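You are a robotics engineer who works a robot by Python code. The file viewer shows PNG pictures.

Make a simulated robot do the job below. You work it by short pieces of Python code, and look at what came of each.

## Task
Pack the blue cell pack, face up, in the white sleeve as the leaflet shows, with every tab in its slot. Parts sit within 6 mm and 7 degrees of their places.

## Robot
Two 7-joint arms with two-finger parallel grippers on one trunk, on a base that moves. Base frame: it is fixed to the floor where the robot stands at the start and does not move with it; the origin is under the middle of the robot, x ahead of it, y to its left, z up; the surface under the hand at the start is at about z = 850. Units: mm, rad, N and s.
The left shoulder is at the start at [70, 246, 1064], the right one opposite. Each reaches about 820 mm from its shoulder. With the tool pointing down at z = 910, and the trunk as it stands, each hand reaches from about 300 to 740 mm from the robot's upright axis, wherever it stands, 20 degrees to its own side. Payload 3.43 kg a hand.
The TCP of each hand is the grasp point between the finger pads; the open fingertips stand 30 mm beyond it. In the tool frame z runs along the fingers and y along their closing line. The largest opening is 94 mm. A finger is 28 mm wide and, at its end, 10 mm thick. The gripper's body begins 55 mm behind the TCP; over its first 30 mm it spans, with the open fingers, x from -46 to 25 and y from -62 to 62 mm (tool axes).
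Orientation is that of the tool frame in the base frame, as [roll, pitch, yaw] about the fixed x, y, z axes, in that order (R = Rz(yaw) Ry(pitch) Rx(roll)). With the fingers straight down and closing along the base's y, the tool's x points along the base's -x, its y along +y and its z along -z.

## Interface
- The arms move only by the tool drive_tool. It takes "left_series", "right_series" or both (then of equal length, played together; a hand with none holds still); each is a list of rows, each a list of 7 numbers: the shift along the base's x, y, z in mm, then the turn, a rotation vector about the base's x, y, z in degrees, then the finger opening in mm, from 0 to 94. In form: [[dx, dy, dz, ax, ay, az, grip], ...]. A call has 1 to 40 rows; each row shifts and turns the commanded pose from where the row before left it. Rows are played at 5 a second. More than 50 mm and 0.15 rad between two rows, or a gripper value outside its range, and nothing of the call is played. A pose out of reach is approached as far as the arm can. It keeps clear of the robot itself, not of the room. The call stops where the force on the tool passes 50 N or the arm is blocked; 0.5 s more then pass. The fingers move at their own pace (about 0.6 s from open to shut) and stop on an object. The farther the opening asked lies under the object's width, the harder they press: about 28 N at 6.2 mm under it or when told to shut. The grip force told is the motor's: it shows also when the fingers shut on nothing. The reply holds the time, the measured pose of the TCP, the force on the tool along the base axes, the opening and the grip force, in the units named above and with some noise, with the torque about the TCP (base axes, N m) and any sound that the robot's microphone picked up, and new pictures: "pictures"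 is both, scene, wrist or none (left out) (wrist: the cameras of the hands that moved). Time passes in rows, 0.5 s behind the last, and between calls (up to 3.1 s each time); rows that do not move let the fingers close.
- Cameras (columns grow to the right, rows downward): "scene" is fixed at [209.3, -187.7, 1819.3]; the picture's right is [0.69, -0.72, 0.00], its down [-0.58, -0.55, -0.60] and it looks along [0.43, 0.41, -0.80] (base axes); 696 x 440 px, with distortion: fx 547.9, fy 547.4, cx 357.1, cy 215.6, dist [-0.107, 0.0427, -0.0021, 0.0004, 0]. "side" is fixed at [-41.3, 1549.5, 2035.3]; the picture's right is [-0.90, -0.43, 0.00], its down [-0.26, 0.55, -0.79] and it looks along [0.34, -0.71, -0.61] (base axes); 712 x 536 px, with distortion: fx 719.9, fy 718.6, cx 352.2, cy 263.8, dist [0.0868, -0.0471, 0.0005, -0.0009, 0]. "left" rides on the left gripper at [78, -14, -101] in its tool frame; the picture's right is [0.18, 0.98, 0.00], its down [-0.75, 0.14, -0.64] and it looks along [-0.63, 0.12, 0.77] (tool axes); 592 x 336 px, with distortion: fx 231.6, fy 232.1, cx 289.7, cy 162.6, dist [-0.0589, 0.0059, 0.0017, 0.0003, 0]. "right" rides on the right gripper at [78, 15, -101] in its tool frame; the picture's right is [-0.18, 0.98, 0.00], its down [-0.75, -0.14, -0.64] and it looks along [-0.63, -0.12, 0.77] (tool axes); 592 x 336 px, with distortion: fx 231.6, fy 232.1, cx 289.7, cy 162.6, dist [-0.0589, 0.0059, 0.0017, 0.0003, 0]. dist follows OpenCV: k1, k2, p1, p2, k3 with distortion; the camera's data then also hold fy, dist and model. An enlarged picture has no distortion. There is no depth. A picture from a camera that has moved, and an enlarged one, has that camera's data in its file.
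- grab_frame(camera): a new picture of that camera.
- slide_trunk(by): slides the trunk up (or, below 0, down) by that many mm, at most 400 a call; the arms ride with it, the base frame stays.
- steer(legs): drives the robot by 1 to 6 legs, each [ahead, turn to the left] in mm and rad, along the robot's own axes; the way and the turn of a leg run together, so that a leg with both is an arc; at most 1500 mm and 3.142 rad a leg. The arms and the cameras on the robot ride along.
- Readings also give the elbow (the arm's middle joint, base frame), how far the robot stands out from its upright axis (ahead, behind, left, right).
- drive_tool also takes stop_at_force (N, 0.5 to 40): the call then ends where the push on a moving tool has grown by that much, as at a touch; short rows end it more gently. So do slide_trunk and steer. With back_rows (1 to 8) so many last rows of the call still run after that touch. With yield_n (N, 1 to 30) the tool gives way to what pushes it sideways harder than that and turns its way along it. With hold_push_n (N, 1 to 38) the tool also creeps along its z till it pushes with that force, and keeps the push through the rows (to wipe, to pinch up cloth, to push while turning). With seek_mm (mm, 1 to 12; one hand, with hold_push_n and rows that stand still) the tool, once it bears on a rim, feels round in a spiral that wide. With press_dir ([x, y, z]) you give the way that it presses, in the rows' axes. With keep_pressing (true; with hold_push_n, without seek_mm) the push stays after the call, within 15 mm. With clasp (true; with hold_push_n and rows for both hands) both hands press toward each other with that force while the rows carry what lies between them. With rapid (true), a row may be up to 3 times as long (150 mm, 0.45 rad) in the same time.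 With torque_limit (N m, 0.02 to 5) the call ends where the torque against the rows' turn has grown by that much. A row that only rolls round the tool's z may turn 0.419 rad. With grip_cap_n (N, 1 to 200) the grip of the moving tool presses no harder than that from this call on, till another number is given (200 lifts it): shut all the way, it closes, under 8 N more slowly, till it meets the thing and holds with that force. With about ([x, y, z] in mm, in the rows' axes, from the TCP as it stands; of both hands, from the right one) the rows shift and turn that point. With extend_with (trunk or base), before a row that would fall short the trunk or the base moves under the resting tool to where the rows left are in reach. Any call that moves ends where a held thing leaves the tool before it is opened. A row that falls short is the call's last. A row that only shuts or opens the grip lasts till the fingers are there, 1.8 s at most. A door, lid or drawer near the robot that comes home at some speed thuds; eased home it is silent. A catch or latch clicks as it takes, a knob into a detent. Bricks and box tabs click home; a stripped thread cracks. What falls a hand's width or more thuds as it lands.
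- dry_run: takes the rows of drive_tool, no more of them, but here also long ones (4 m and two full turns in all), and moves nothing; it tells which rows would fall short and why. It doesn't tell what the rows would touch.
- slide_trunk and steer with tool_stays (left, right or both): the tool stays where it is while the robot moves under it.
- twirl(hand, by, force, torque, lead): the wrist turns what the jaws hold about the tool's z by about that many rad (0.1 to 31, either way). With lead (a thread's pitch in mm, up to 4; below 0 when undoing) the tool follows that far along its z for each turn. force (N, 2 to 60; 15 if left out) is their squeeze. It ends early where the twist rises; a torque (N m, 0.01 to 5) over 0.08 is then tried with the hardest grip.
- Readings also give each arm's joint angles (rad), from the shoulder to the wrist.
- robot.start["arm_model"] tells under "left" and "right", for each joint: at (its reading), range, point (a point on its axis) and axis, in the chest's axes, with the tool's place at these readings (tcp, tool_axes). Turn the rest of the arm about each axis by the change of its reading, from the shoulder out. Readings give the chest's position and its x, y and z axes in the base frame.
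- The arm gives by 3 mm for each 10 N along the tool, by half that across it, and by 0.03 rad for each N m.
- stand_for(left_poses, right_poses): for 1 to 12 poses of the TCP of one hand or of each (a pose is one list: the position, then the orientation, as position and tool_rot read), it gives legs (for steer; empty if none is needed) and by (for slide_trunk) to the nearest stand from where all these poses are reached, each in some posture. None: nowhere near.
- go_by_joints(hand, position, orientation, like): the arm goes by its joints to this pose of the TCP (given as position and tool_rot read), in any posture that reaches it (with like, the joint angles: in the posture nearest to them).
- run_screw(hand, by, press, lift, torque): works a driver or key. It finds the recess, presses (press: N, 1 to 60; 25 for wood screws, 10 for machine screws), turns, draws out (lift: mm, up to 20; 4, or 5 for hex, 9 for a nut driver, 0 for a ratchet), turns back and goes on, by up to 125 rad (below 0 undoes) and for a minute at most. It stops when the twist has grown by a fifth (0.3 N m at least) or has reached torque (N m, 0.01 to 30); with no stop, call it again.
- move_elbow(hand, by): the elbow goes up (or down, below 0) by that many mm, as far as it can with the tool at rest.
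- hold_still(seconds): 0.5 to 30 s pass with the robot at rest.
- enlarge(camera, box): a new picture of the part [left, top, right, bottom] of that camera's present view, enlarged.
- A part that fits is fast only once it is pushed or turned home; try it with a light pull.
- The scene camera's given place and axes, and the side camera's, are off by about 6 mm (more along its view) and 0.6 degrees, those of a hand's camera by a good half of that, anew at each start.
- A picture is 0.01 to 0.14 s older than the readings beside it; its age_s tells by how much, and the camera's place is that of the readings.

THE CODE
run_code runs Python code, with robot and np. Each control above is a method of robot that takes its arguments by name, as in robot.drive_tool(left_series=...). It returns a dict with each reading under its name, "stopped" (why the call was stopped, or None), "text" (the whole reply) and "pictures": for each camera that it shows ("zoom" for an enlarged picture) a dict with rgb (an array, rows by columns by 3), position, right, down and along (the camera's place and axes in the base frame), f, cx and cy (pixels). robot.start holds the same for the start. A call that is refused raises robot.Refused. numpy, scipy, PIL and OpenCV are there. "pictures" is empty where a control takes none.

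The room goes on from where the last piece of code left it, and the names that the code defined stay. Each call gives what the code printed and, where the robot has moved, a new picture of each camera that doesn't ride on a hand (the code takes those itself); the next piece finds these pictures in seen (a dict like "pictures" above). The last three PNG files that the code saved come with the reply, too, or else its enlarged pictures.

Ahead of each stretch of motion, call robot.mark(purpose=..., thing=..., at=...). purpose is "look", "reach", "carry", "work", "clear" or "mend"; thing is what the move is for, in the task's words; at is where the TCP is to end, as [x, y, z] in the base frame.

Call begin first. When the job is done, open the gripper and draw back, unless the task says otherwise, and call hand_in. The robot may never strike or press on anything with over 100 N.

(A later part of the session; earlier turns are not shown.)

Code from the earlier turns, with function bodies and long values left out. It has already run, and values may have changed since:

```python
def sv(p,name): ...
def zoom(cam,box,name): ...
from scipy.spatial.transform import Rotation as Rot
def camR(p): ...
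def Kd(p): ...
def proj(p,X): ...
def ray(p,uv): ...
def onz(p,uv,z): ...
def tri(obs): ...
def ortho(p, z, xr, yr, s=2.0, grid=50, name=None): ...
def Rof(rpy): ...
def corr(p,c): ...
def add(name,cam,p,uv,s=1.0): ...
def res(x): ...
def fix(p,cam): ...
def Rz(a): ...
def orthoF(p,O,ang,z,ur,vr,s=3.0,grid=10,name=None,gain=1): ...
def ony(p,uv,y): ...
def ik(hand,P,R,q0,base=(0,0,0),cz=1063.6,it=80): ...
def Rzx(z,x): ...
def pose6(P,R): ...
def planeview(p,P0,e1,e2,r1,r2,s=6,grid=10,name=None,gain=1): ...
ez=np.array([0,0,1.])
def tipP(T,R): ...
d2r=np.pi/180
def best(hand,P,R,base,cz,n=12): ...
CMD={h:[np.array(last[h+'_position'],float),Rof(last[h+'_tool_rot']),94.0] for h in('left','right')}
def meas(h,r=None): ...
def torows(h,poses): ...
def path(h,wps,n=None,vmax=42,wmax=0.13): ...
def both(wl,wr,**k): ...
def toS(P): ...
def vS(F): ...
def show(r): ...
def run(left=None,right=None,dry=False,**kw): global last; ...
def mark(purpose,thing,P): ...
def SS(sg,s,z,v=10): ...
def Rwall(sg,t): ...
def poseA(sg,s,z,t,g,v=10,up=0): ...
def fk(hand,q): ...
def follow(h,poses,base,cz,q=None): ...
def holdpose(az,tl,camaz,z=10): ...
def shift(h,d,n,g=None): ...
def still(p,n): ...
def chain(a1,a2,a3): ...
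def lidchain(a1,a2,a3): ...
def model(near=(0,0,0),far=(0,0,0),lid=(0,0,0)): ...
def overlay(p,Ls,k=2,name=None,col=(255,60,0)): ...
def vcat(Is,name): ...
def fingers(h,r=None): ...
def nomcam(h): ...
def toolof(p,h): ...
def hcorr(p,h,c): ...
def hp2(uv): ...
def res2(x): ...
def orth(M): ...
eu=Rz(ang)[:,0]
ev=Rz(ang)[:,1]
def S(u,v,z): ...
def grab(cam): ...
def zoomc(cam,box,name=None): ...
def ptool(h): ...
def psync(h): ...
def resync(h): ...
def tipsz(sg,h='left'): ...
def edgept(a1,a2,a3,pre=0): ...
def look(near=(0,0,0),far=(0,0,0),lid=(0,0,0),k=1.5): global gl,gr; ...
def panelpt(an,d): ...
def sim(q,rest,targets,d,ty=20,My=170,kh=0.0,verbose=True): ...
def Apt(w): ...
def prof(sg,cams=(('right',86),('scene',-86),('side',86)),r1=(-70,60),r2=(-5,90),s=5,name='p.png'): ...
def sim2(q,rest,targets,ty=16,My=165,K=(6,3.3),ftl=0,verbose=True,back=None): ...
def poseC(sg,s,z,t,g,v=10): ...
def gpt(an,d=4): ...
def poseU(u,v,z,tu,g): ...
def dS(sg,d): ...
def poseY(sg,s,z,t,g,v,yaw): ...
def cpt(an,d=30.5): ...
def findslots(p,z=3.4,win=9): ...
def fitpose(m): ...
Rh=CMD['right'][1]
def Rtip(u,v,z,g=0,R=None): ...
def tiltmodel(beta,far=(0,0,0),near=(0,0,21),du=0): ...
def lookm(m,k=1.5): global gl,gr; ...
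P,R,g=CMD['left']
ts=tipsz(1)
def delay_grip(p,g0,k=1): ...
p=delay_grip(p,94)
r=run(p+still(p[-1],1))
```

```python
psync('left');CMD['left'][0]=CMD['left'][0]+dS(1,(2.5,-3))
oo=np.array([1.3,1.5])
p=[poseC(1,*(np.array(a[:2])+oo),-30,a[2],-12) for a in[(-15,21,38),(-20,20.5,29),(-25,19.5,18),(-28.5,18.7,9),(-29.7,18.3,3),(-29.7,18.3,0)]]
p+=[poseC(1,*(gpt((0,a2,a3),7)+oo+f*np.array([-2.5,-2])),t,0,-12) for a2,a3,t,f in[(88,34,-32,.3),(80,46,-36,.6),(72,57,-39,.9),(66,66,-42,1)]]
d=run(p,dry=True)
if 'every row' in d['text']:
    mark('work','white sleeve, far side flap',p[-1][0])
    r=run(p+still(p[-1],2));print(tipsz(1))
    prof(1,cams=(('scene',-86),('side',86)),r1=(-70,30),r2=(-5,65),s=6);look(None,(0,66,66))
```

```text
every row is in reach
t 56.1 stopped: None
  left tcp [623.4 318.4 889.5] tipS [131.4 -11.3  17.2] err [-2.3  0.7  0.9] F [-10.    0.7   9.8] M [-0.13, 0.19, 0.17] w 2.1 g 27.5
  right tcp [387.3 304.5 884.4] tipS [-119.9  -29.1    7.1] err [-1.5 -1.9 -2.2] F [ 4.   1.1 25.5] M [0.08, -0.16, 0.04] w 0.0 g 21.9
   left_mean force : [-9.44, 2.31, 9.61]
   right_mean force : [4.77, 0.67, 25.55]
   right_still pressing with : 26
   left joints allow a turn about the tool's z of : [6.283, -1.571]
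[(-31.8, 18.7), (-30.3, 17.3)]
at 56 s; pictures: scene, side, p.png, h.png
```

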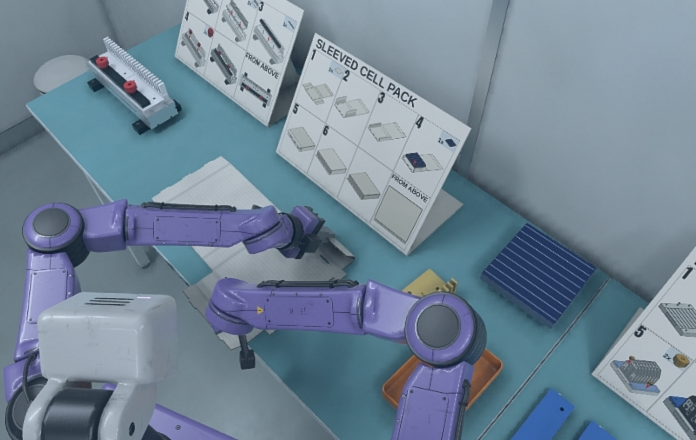

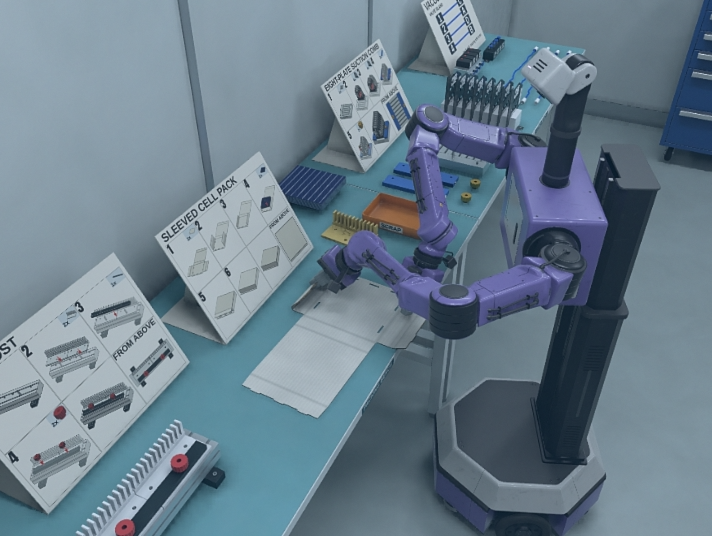

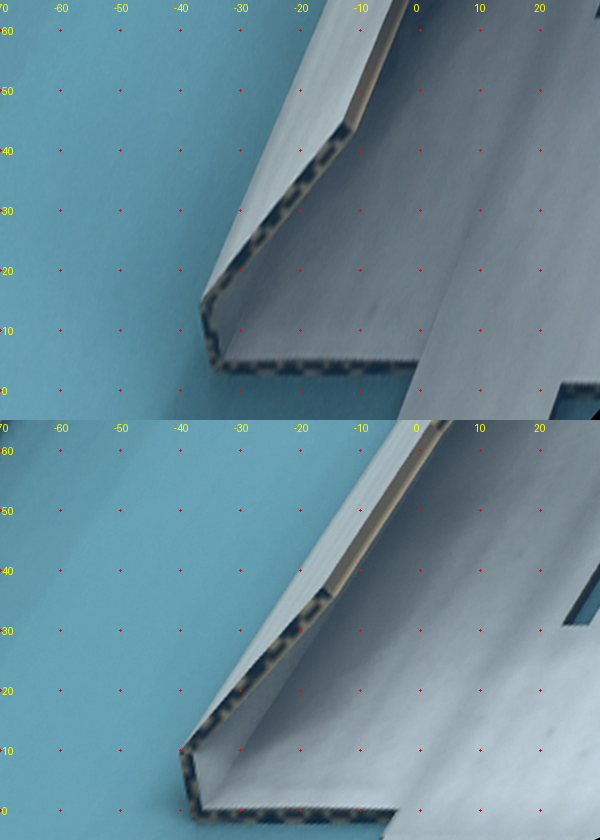

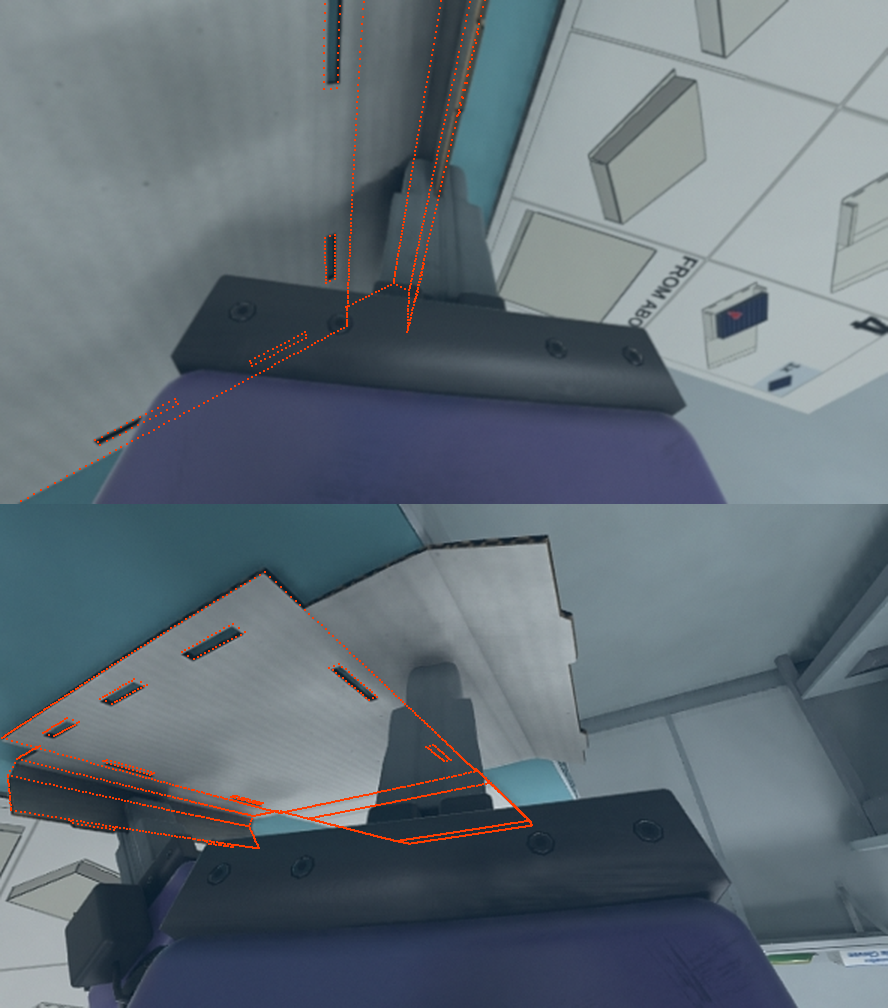

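```python
psync('left');CMD['left'][0]=CMD['left'][0]+dS(1,(-3,-2))
p=[poseC(1,*(gpt((0,a2,a3),7)+oo),t,0,-12) for a2,a3,t in[(78,51,-38),(75,47,-31),(71,43,-23),(67,39,-15),(63,35,-7),(60,32,-1),(59,31,1)]]
mark('work','white sleeve, far side flap',p[-1][0])
r=run(p)
psync('right');CMD['right'][0]=CMD['right'][0]-ez*9
pr=[Rtip(*a) for a in[(-119.5,-29,8,0),(-117,-29,19,0),(-109,-31,31,0),(-92,-36,36,8),(-66,-45,35,24),(-40,-53,29,40),(-22,-58,22,50),(-15,-60,18,50)]]
mark('work','white sleeve, base panel',Rtip(-15,-60,9)[0])
r=run(right=pr);psync('right')
zr=toS(CMD['right'][0]+30*Rh[:,2])[2];print(zr)
p=shift('right',[0,0,-max(0,zr-11)],2);p+=still(p[-1],4)
r=run(right=p,hold_push_n=24,press_dir=[0,0,-1],keep_pressing=True)
look((45,0,21),(0,59,31));prof(-1,cams=(('right',-86),('side',86)),r1=(-80,30),r2=(-5,80),s=4)
for h in('left','right'):
    m=findslots(grab(h));print(h,[(a,np.round(np.subtract(b,a),1).tolist()) for a,b in m])
```

```text
t 58.2 stopped: None
  left tcp [649.6 316.6 896. ] tipS [137.2 -11.5  15.7] err [ 0.   0.7 -3.5] F [-0.7  1.5  5.7] M [-0.23, 0.11, 0.04] w 2.0 g 27.8
  right tcp [387.4 304.5 884.4] tipS [-120.   -29.1    7.1] err [-1.4 -1.9 -2.2] F [ 1.9  1.7 26.9] M [0.06, -0.11, -0.04] w 0.0 g 21.5
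   right_still pressing with : 26
   left joints allow a turn about the tool's z of : [4.189, -1.745]
t 61.0 stopped: None
  left tcp [650.1 316.5 895.7] tipS [137.7 -11.6  15.4] err [ 0.5  0.6 -3.8] F [-2.1  0.2  7.4] M [-0.07, 0.11, 0.06] w 2.0 g 27.6
  right tcp [490.1 266.3 893.6] tipS [-14.9 -60.4  16.1] err [ 0.1 -0.1 -1.8] F [-0.3 -0.9 -1.1] M [0.01, 0.01, 0.01] w 49.3 g 0.0
   right joints allow a turn about the tool's z of : [6.283, -0.349]
16.1958969577704
t 62.4 stopped: None
  left tcp [649.9 316.5 895.8] tipS [137.6 -11.6  15.5] err [ 0.3  0.6 -3.7] F [1.  3.1 5.6] M [-0.14, 0.02, 0.07] w 2.0 g 28.1
  right tcp [490.1 265.3 886.4] tipS [-14.8 -61.    9.1] err [ 0.8 -0.7 -2. ] F [ 1.4 -2.1 24.6] M [-0.02, 0.15, -0.01] w 49.4 g 0.1
   left_mean force : [0.2, 2.3, 5.77]
   right_mean force : [1.76, -2.22, 24.57]
   right_still pressing with : 24
   right joints allow a turn about the tool's z of : [6.283, -0.349]
left [((88.6, -45), [-1.8, 2.4]), ((60, -91.5), [-2.6, 2.4])]
right [((-88.6, 45), [-1.2, 1.8]), ((-88.6, -45), [-1.1, 0.9]), ((-60, -91.5), [-0.6, 0.2]), ((0, -91.5), [0.4, 0.4]), ((60, -91.5), [1.4, 0.5])]
at 62 s; pictures: scene, side, h.png, p.png
```

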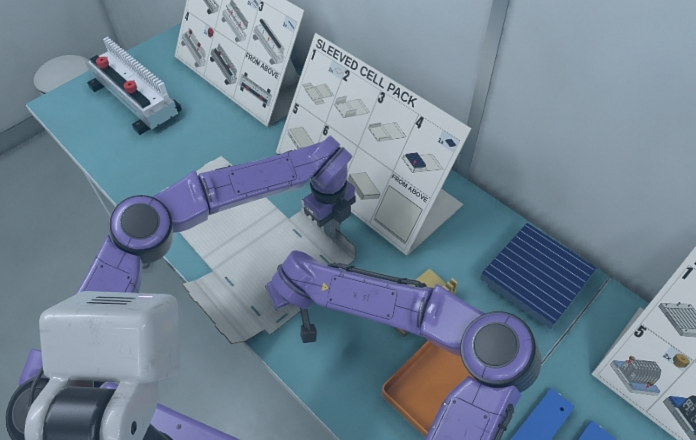

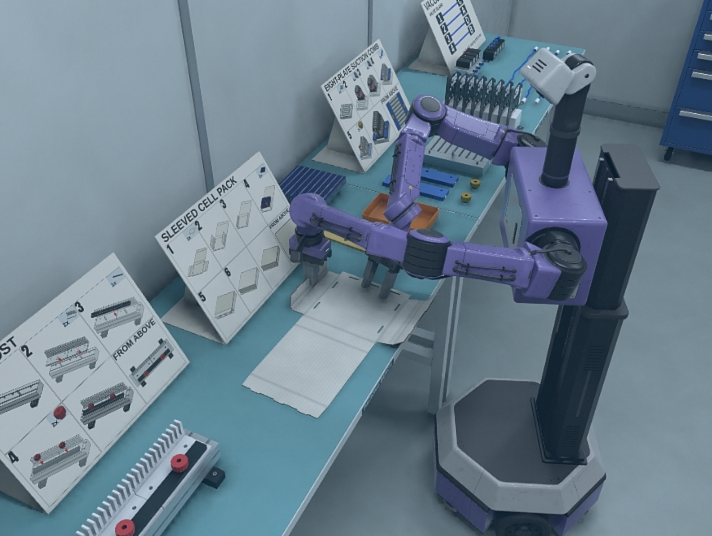

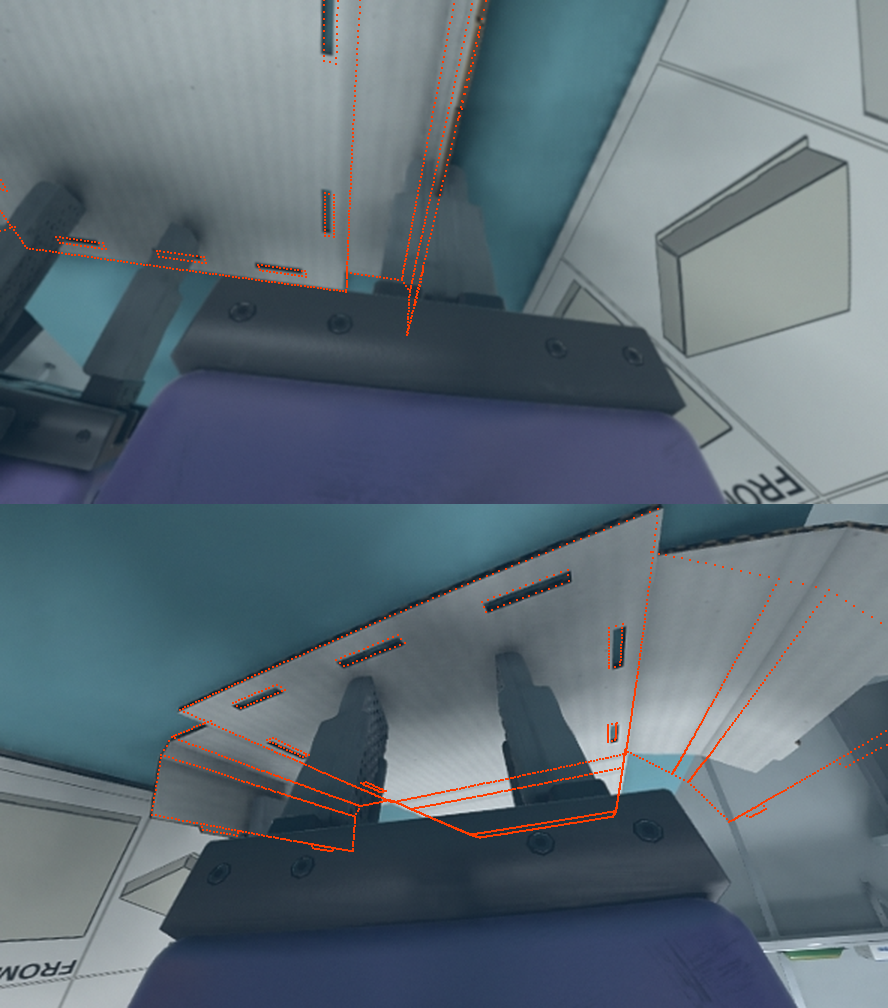

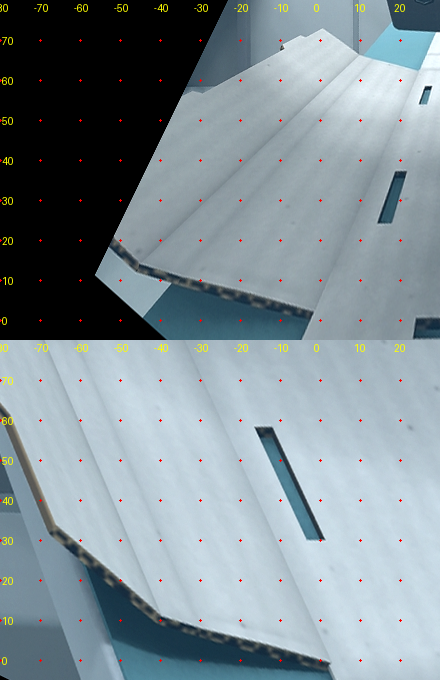

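```python
psync('left');CMD['left'][0]=CMD['left'][0]+dS(1,(0,-1.7))
oo=np.array([1.6,1.5])
p=[poseA(1,*(np.array(a[:2])+oo),2,a[2],a[3]) for a in[(-45,14,16,-10),(-48,10.5,32,-2),(-46,8,46,6),(-41.5,8,58,10),(-37.5,9.5,68,10),(-33,15,72,10),(-28,20.5,72,10),(-21,26,72,10),(-12,30,72,10),(-2,31,72,10)]]
mark('work','white sleeve, far side flap',poseA(1,19,27,0,72,10)[0])
r=run(p);print(tipsz(1))
e=np.array(tipsz(1)[0])-(np.array([-2,31])+oo);print(e)
if not r['stopped'] and abs(e).max()<4:
    p=[poseA(1,*(np.array(a)+oo),0,72,10) for a in[(3,30.8),(8,30),(13,28),(18,25.5)]]
    r=run(p+still(p[-1],2),stop_at_force=14);print(tipsz(1))
prof(1,cams=(('right',-86),('side',86)),r1=(-30,80),r2=(-5,70),s=5);look((16,0,22),(129,52,23))
```

```text
t 65.0 stopped: None
  left tcp [580.5 341.5 914. ] tipS [66.5  8.6 33.7] err [ 2.1 -1.3 -0. ] F [ 2.3 -0.1  3. ] M [-0.01, -0.17, -0.01] w 72.5 g 1.2
  right tcp [490.1 265.4 886.4] tipS [-14.8 -60.9   9.1] err [-0.6 -0.2 -0.3] F [ 1.1 -2.4 26.4] M [-0.04, 0.15, -0.05] w 49.4 g 0.0
   right_still pressing with : 24
   left joints allow a turn about the tool's z of : [4.363, -1.571]
[(-2.1, 34.5), (70.4, 34.9)]
[-1.7  2. ]
t 66.5 stopped: None
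  left tcp [559.9 342.3 905.9] tipS [46.8  8.1 25.6] err [ 2.6 -1.9 -1.4] F [2.4 0.3 2.9] M [0.0, -0.19, 0.01] w 72.5 g 1.0
  right tcp [490.1 265.4 886.4] tipS [-14.8 -60.9   9.1] err [-0.6 -0.2 -0.3] F [-0.5 -2.7 24.9] M [-0.03, 0.13, 0.0] w 49.4 g 0.1
   left_mean force : [2.01, -0.19, 1.62]
   right_mean force : [-0.02, -2.52, 24.15]
   right_still pressing with : 24
   left joints allow a turn about the tool's z of : [4.538, -1.396]
[(18.4, 29.7), (90.8, 27.8)]
at 66 s; pictures: scene, side, p.png, h.png
```

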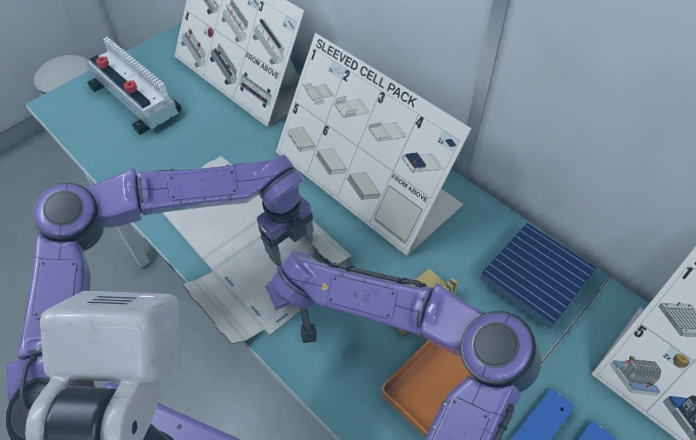

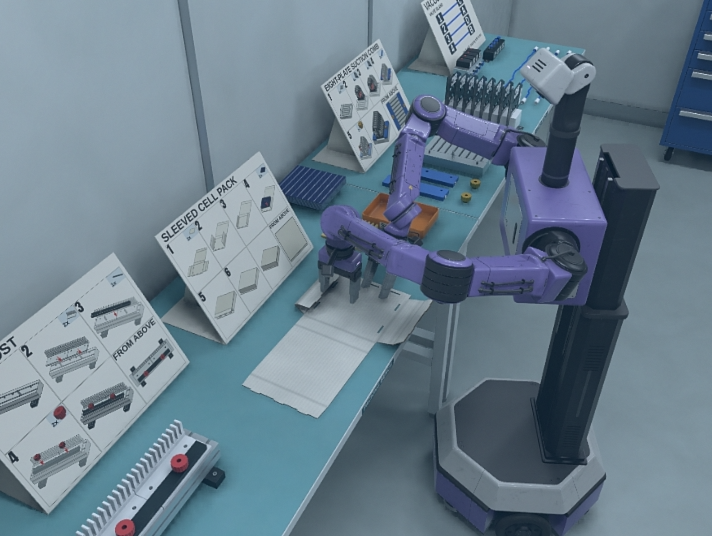

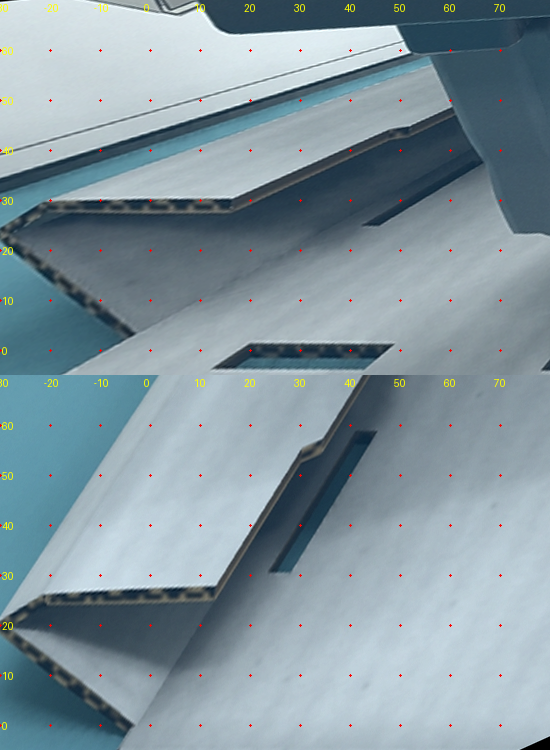

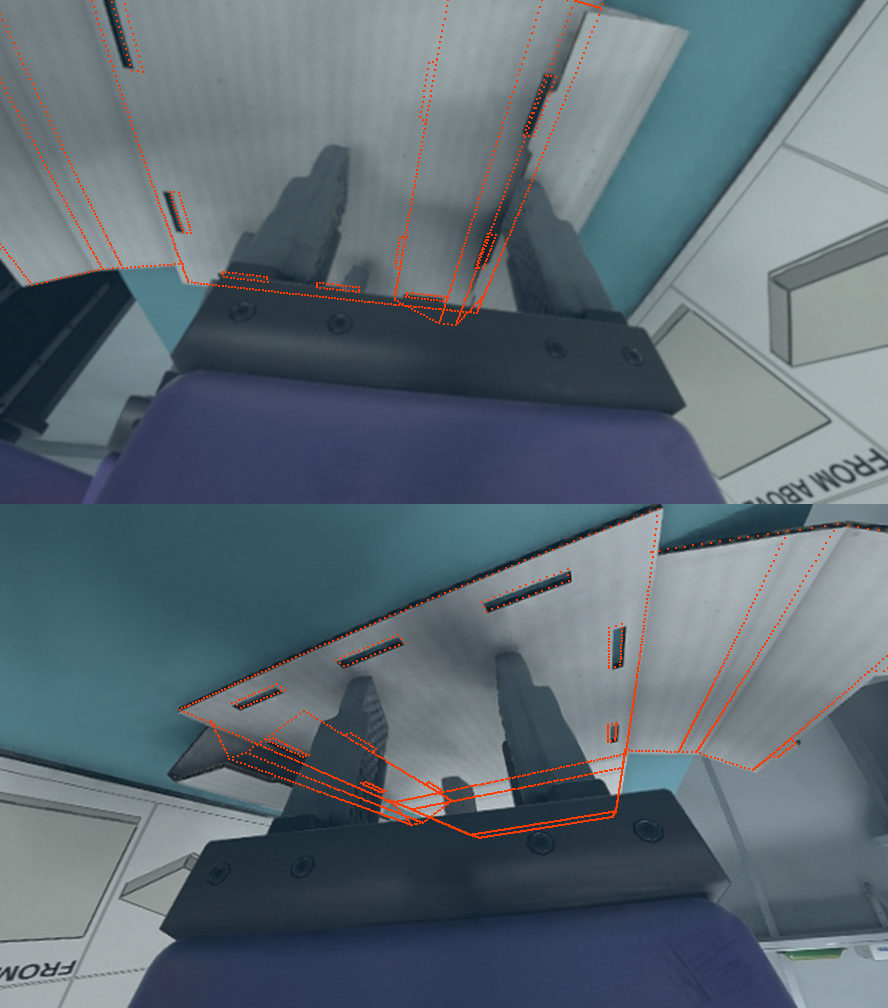

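```python
psync('left')
p=[poseA(1,*(np.array(a)+oo),1,72,10) for a in[(16,35),(12,48),(2,60),(-14,66),(-32,63),(-44,52),(-48,38)]]
mark('mend','white sleeve, far side flap',poseA(1,-40,6,2,72,10)[0])
r=run(p);print(tipsz(1))
prof(1,cams=(('right',-86),('side',86)),r1=(-70,40),r2=(-5,70),s=5);look((16,0,22),(17,60,25))
```

```text
t 68.5 stopped: None
  left tcp [625.  341.5 917.4] tipS [111.   11.9  37.1] err [ 1.1  1.8 -3. ] F [0.1 0.8 0.9] M [-0.02, -0.01, 0.0] w 72.1 g 0.0
  right tcp [490.1 265.4 886.4] tipS [-14.8 -60.9   9.1] err [-0.6 -0.2 -0.3] F [ 1.2 -3.5 24.3] M [-0.05, 0.13, -0.01] w 49.4 g 0.1
   right_still pressing with : 24
   left joints allow a turn about the tool's z of : [4.189, -1.745]
[(-46.9, 38.1), (25.1, 38.0)]
at 69 s; pictures: scene, side, p.png, h.png
```

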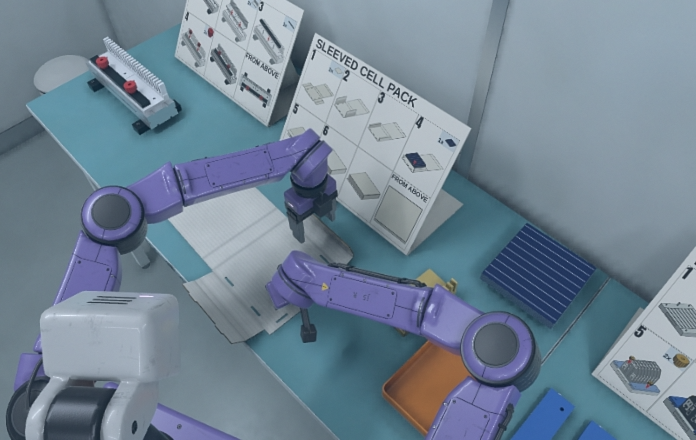

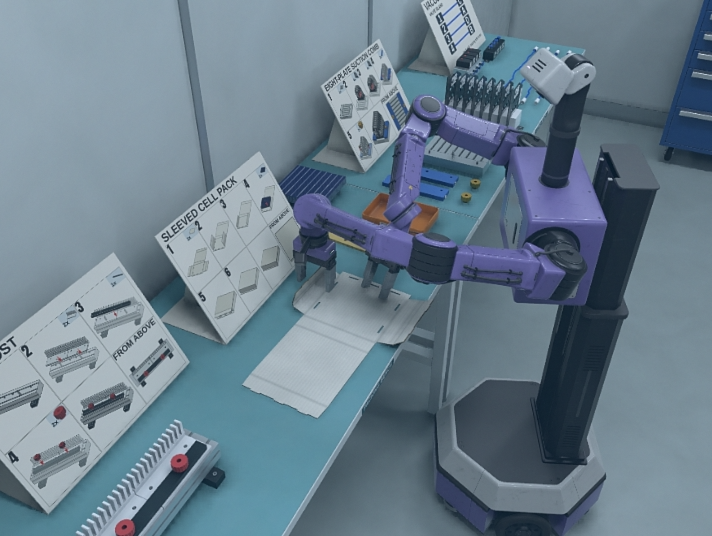

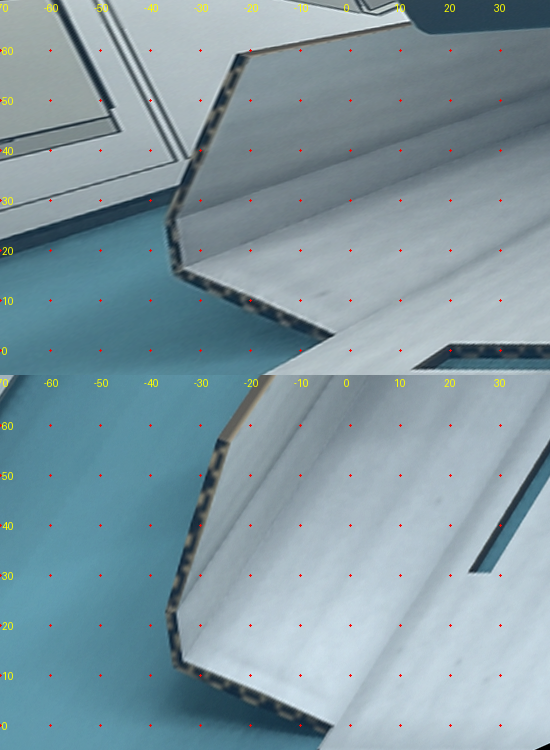

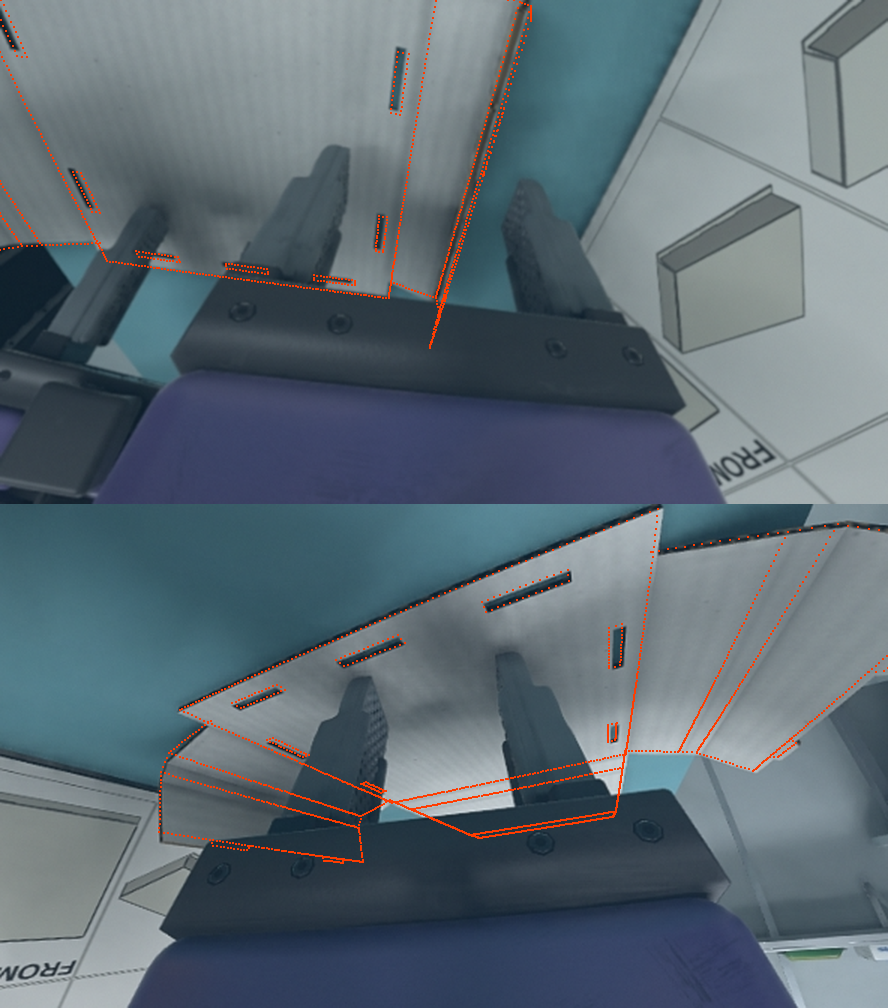

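```python
psync('left')
def h2pt(a,below=8,pre=0.7): return np.array([-33.5*np.cos(a*d2r)-2.0+pre,1.5+33.5*np.sin(a*d2r)-below])
pts=[(-47,28),(-44,17),(-40,9.5),(-36,7)]+[h2pt(a) for a in(25,32,41,52,64,77,90)]+[(3.5,25),(7.5,22.5),(11,20)]
p=[poseA(1,*(np.array(a)+oo),2.5,72,10) for a in pts]
mark('work','white sleeve, far side wall',p[-1][0])
r=run(p+still(p[-1],2));print(tipsz(1))
prof(1,cams=(('right',-86),('side',86)),r1=(-30,80),r2=(-5,60),s=5);look((16,0,22),(125,60,26))
```

```text
t 71.8 stopped: None
  left tcp [568.7 342.3 905. ] tipS [54.4  8.8 24.7] err [ 3.  -1.3  1.7] F [3.8 0.3 4.3] M [0.01, -0.28, 0.02] w 72.4 g 2.4
  right tcp [490.  265.4 886.4] tipS [-15.  -60.9   9.1] err [-0.7 -0.2 -0.3] F [-0.2 -1.4 24.2] M [-0.02, 0.17, -0.04] w 49.4 g 0.1
   left_mean force : [3.27, 0.13, 4.22]
   right_mean force : [0.06, -2.66, 24.55]
   right_still pressing with : 24
   left joints allow a turn about the tool's z of : [4.363, -1.571]
[(9.5, 26.2), (81.9, 27.2)]
at 72 s; pictures: scene, side, p.png, h.png
```

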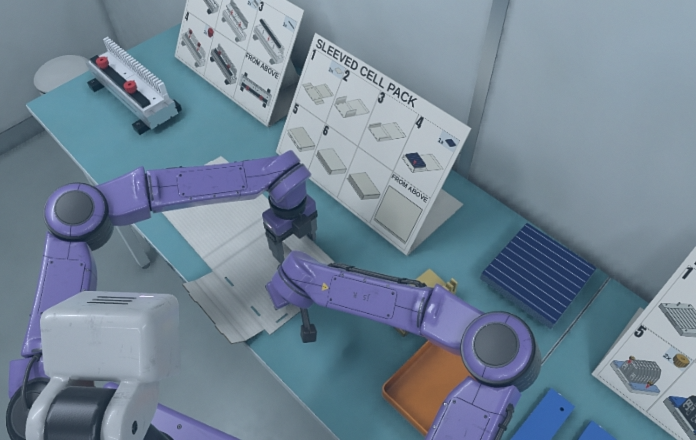

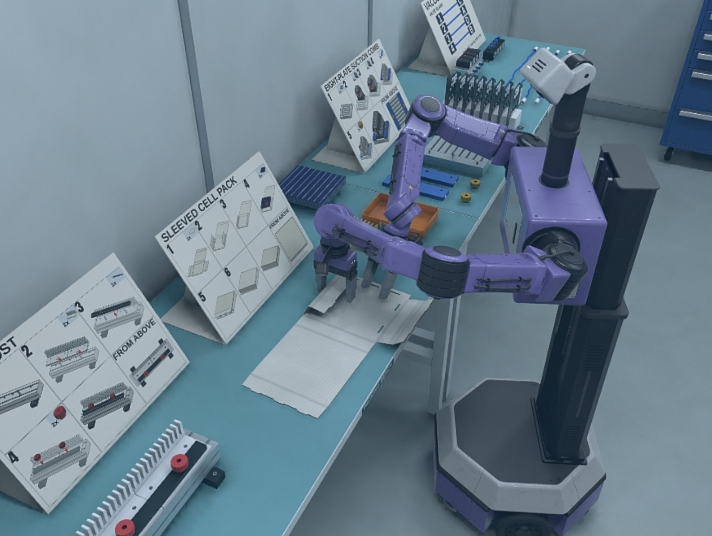

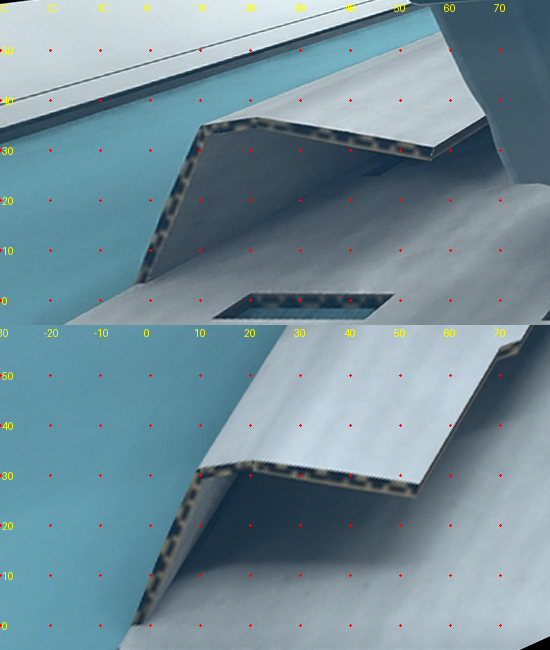

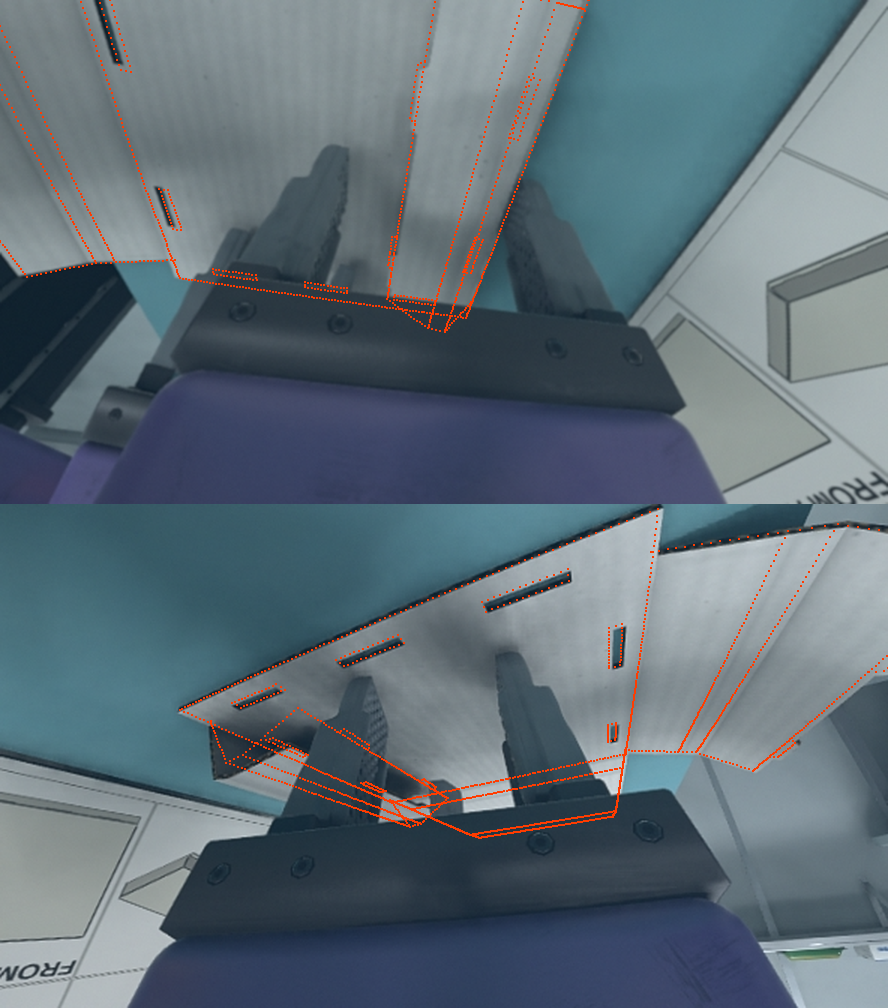

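```python
psync('left')
def pc(sg,s,z,g,t=2,v=10): return poseC(sg,s+oo[0],z+oo[1],t,g,v)
p=[pc(1,*a) for a in[(44,24.5,62),(43.5,23.5,53),(42,23.5,50),(37,24,50),(32,24.5,50),(30,24.5,50)]]
mark('work','white sleeve, far side wall',p[-1][0])
r=run(p);print(tipsz(1))
prof(1,cams=(('right',-86),('side',86)),r1=(-30,80),r2=(-5,60),s=5);look((16,0,22),(106,58,22))
```

```text
t 73.5 stopped: None
  left tcp [582.  343.  902.4] tipS [67.6 10.2 22.1] err [-0.5  0.3 -3.9] F [ 1.8 -0.5  2.6] M [-0.04, -0.07, -0.01] w 50.4 g 1.8
  right tcp [490.  265.4 886.4] tipS [-15.  -60.9   9.1] err [-0.7 -0.2 -0.3] F [-0.4 -2.2 24.8] M [-0.03, 0.15, -0.05] w 49.4 g 0.0
   right_still pressing with : 24
   left joints allow a turn about the tool's z of : [4.363, -1.571]
[(7.3, 22.6), (57.7, 23.3)]
at 74 s; pictures: scene, side, p.png, h.png
```

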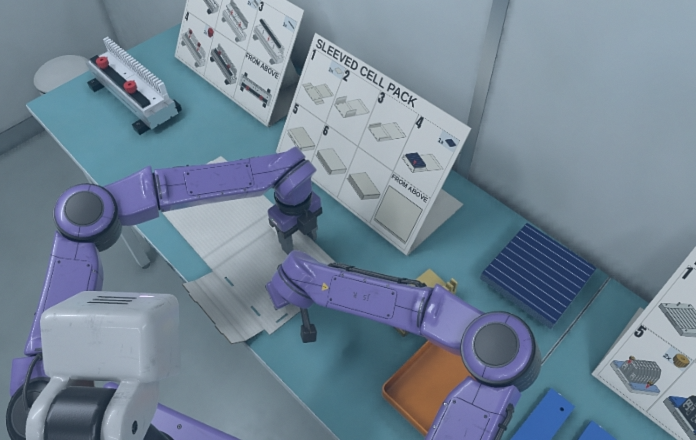

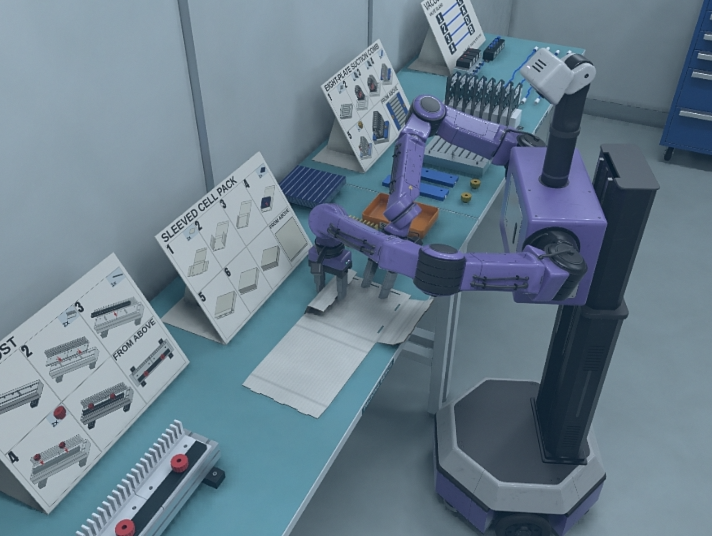

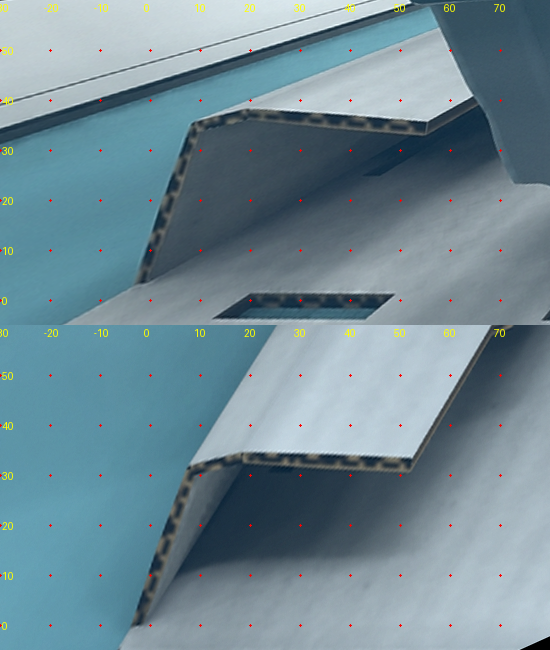

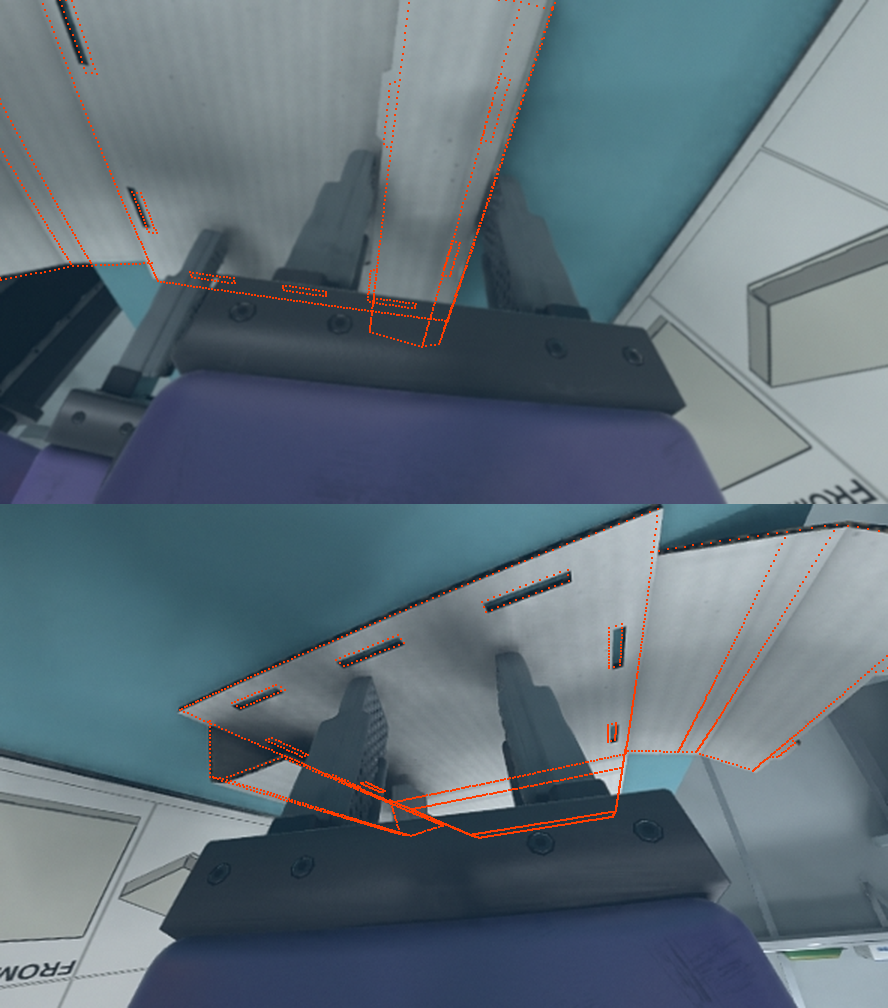

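```python
psync('left')
def pab(sg,A,B,z,t=2,v=10): return pc(sg,(A+B)/2,z,B-A,t,v)
p=[pab(1,*a) for a in[(7.5,53.5,24.5),(6,49,25),(2,42,24.5),(0,36,23.5),(-0.5,32,22.5),(-0.5,28.5,21)]]
mark('work','white sleeve, far side wall',p[-1][0])
r=run(p+still(p[-1],2));print(tipsz(1))
prof(1,cams=(('right',-86),('side',86)),r1=(-30,80),r2=(-5,60),s=5);look((16,0,22),(92,20,112))
```

```text
t 75.4 stopped: None
  left tcp [600.1 341.9 903.1] tipS [86.  10.4 22.8] err [1.7 0.5 0.3] F [3.3 1.7 3.6] M [-0.1, -0.19, -0.01] w 33.1 g 17.6
  right tcp [489.9 265.5 886.4] tipS [-15.1 -60.8   9.1] err [-0.8 -0.1 -0.3] F [ 0.4 -0.1 22.7] M [0.04, 0.13, 0.03] w 49.4 g 0.1
   left_mean force : [2.56, 1.65, 3.23]
   right_mean force : [0.05, -0.62, 22.15]
   right_still pressing with : 24
   left joints allow a turn about the tool's z of : [4.363, -1.571]
[(-1.1, 23.3), (32.0, 23.5)]
at 75 s; pictures: scene, side, p.png, h.png
```

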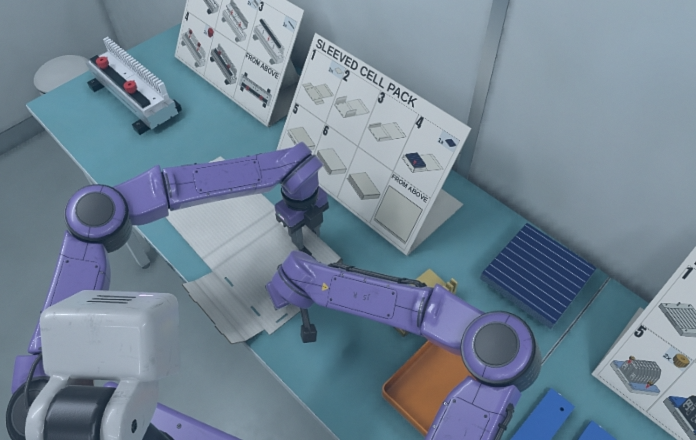

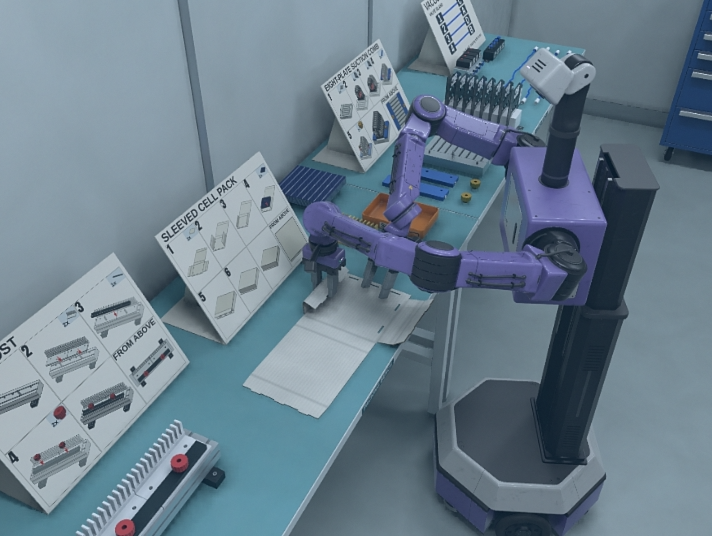

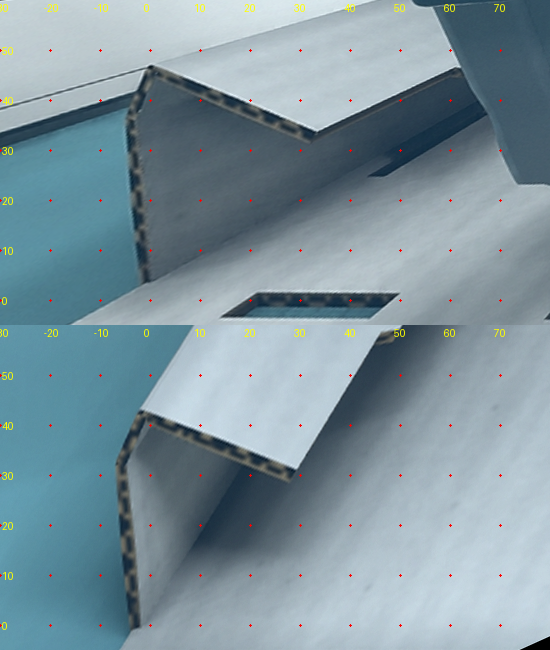

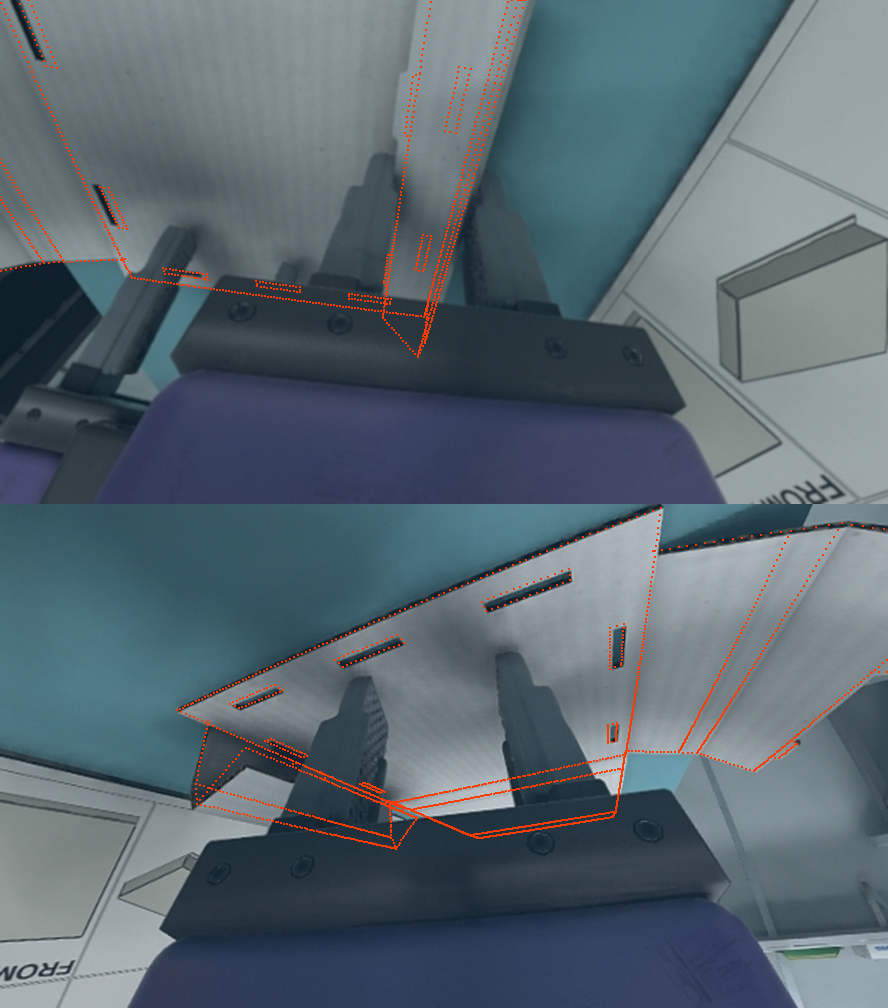

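```python
psync('left');CMD['left'][0]=CMD['left'][0]+dS(1,(0.5,-0.8))
p=[pc(1,*a) for a in[(14.5,19,29),(14.5,15,29),(13.5,11,26),(12,7.5,23),(10.5,5.5,20)]]
mark('work','white sleeve, far side wall',p[-1][0])
r=run(p+still(p[-1],2));print(tipsz(1))
prof(1,cams=(('right',-86),('side',86)),r1=(-20,70),r2=(-5,50),s=7);look((16,0,22),(90,55,105))
```

```text
t 77.3 stopped: stopped in row 6 (left hand): the held thing left the tool; the commanded pose is now the measured one
  left tcp [603.9 341.5 890.7] tipS [89.7 10.4 10.4] err [2.  0.4 3.4] F [ 1.9 -0.6  0.7] M [0.0, -0.02, 0.04] w 18.5 g 2.8
  right tcp [489.8 265.5 886.4] tipS [-15.2 -60.7   9.1] err [-0.9 -0.1 -0.3] F [-0.6  1.2 24. ] M [0.1, 0.13, 0.06] w 49.3 g 0.0
   right_still pressing with : 24
   left joints allow a turn about the tool's z of : [4.363, -1.571]
   stopped in row 6 (left hand) : the held thing left the tool; the commanded pose is now the measured one
[(1.4, 11.8), (19.9, 12.0)]
at 77 s; pictures: scene, side, p.png, h.png
```

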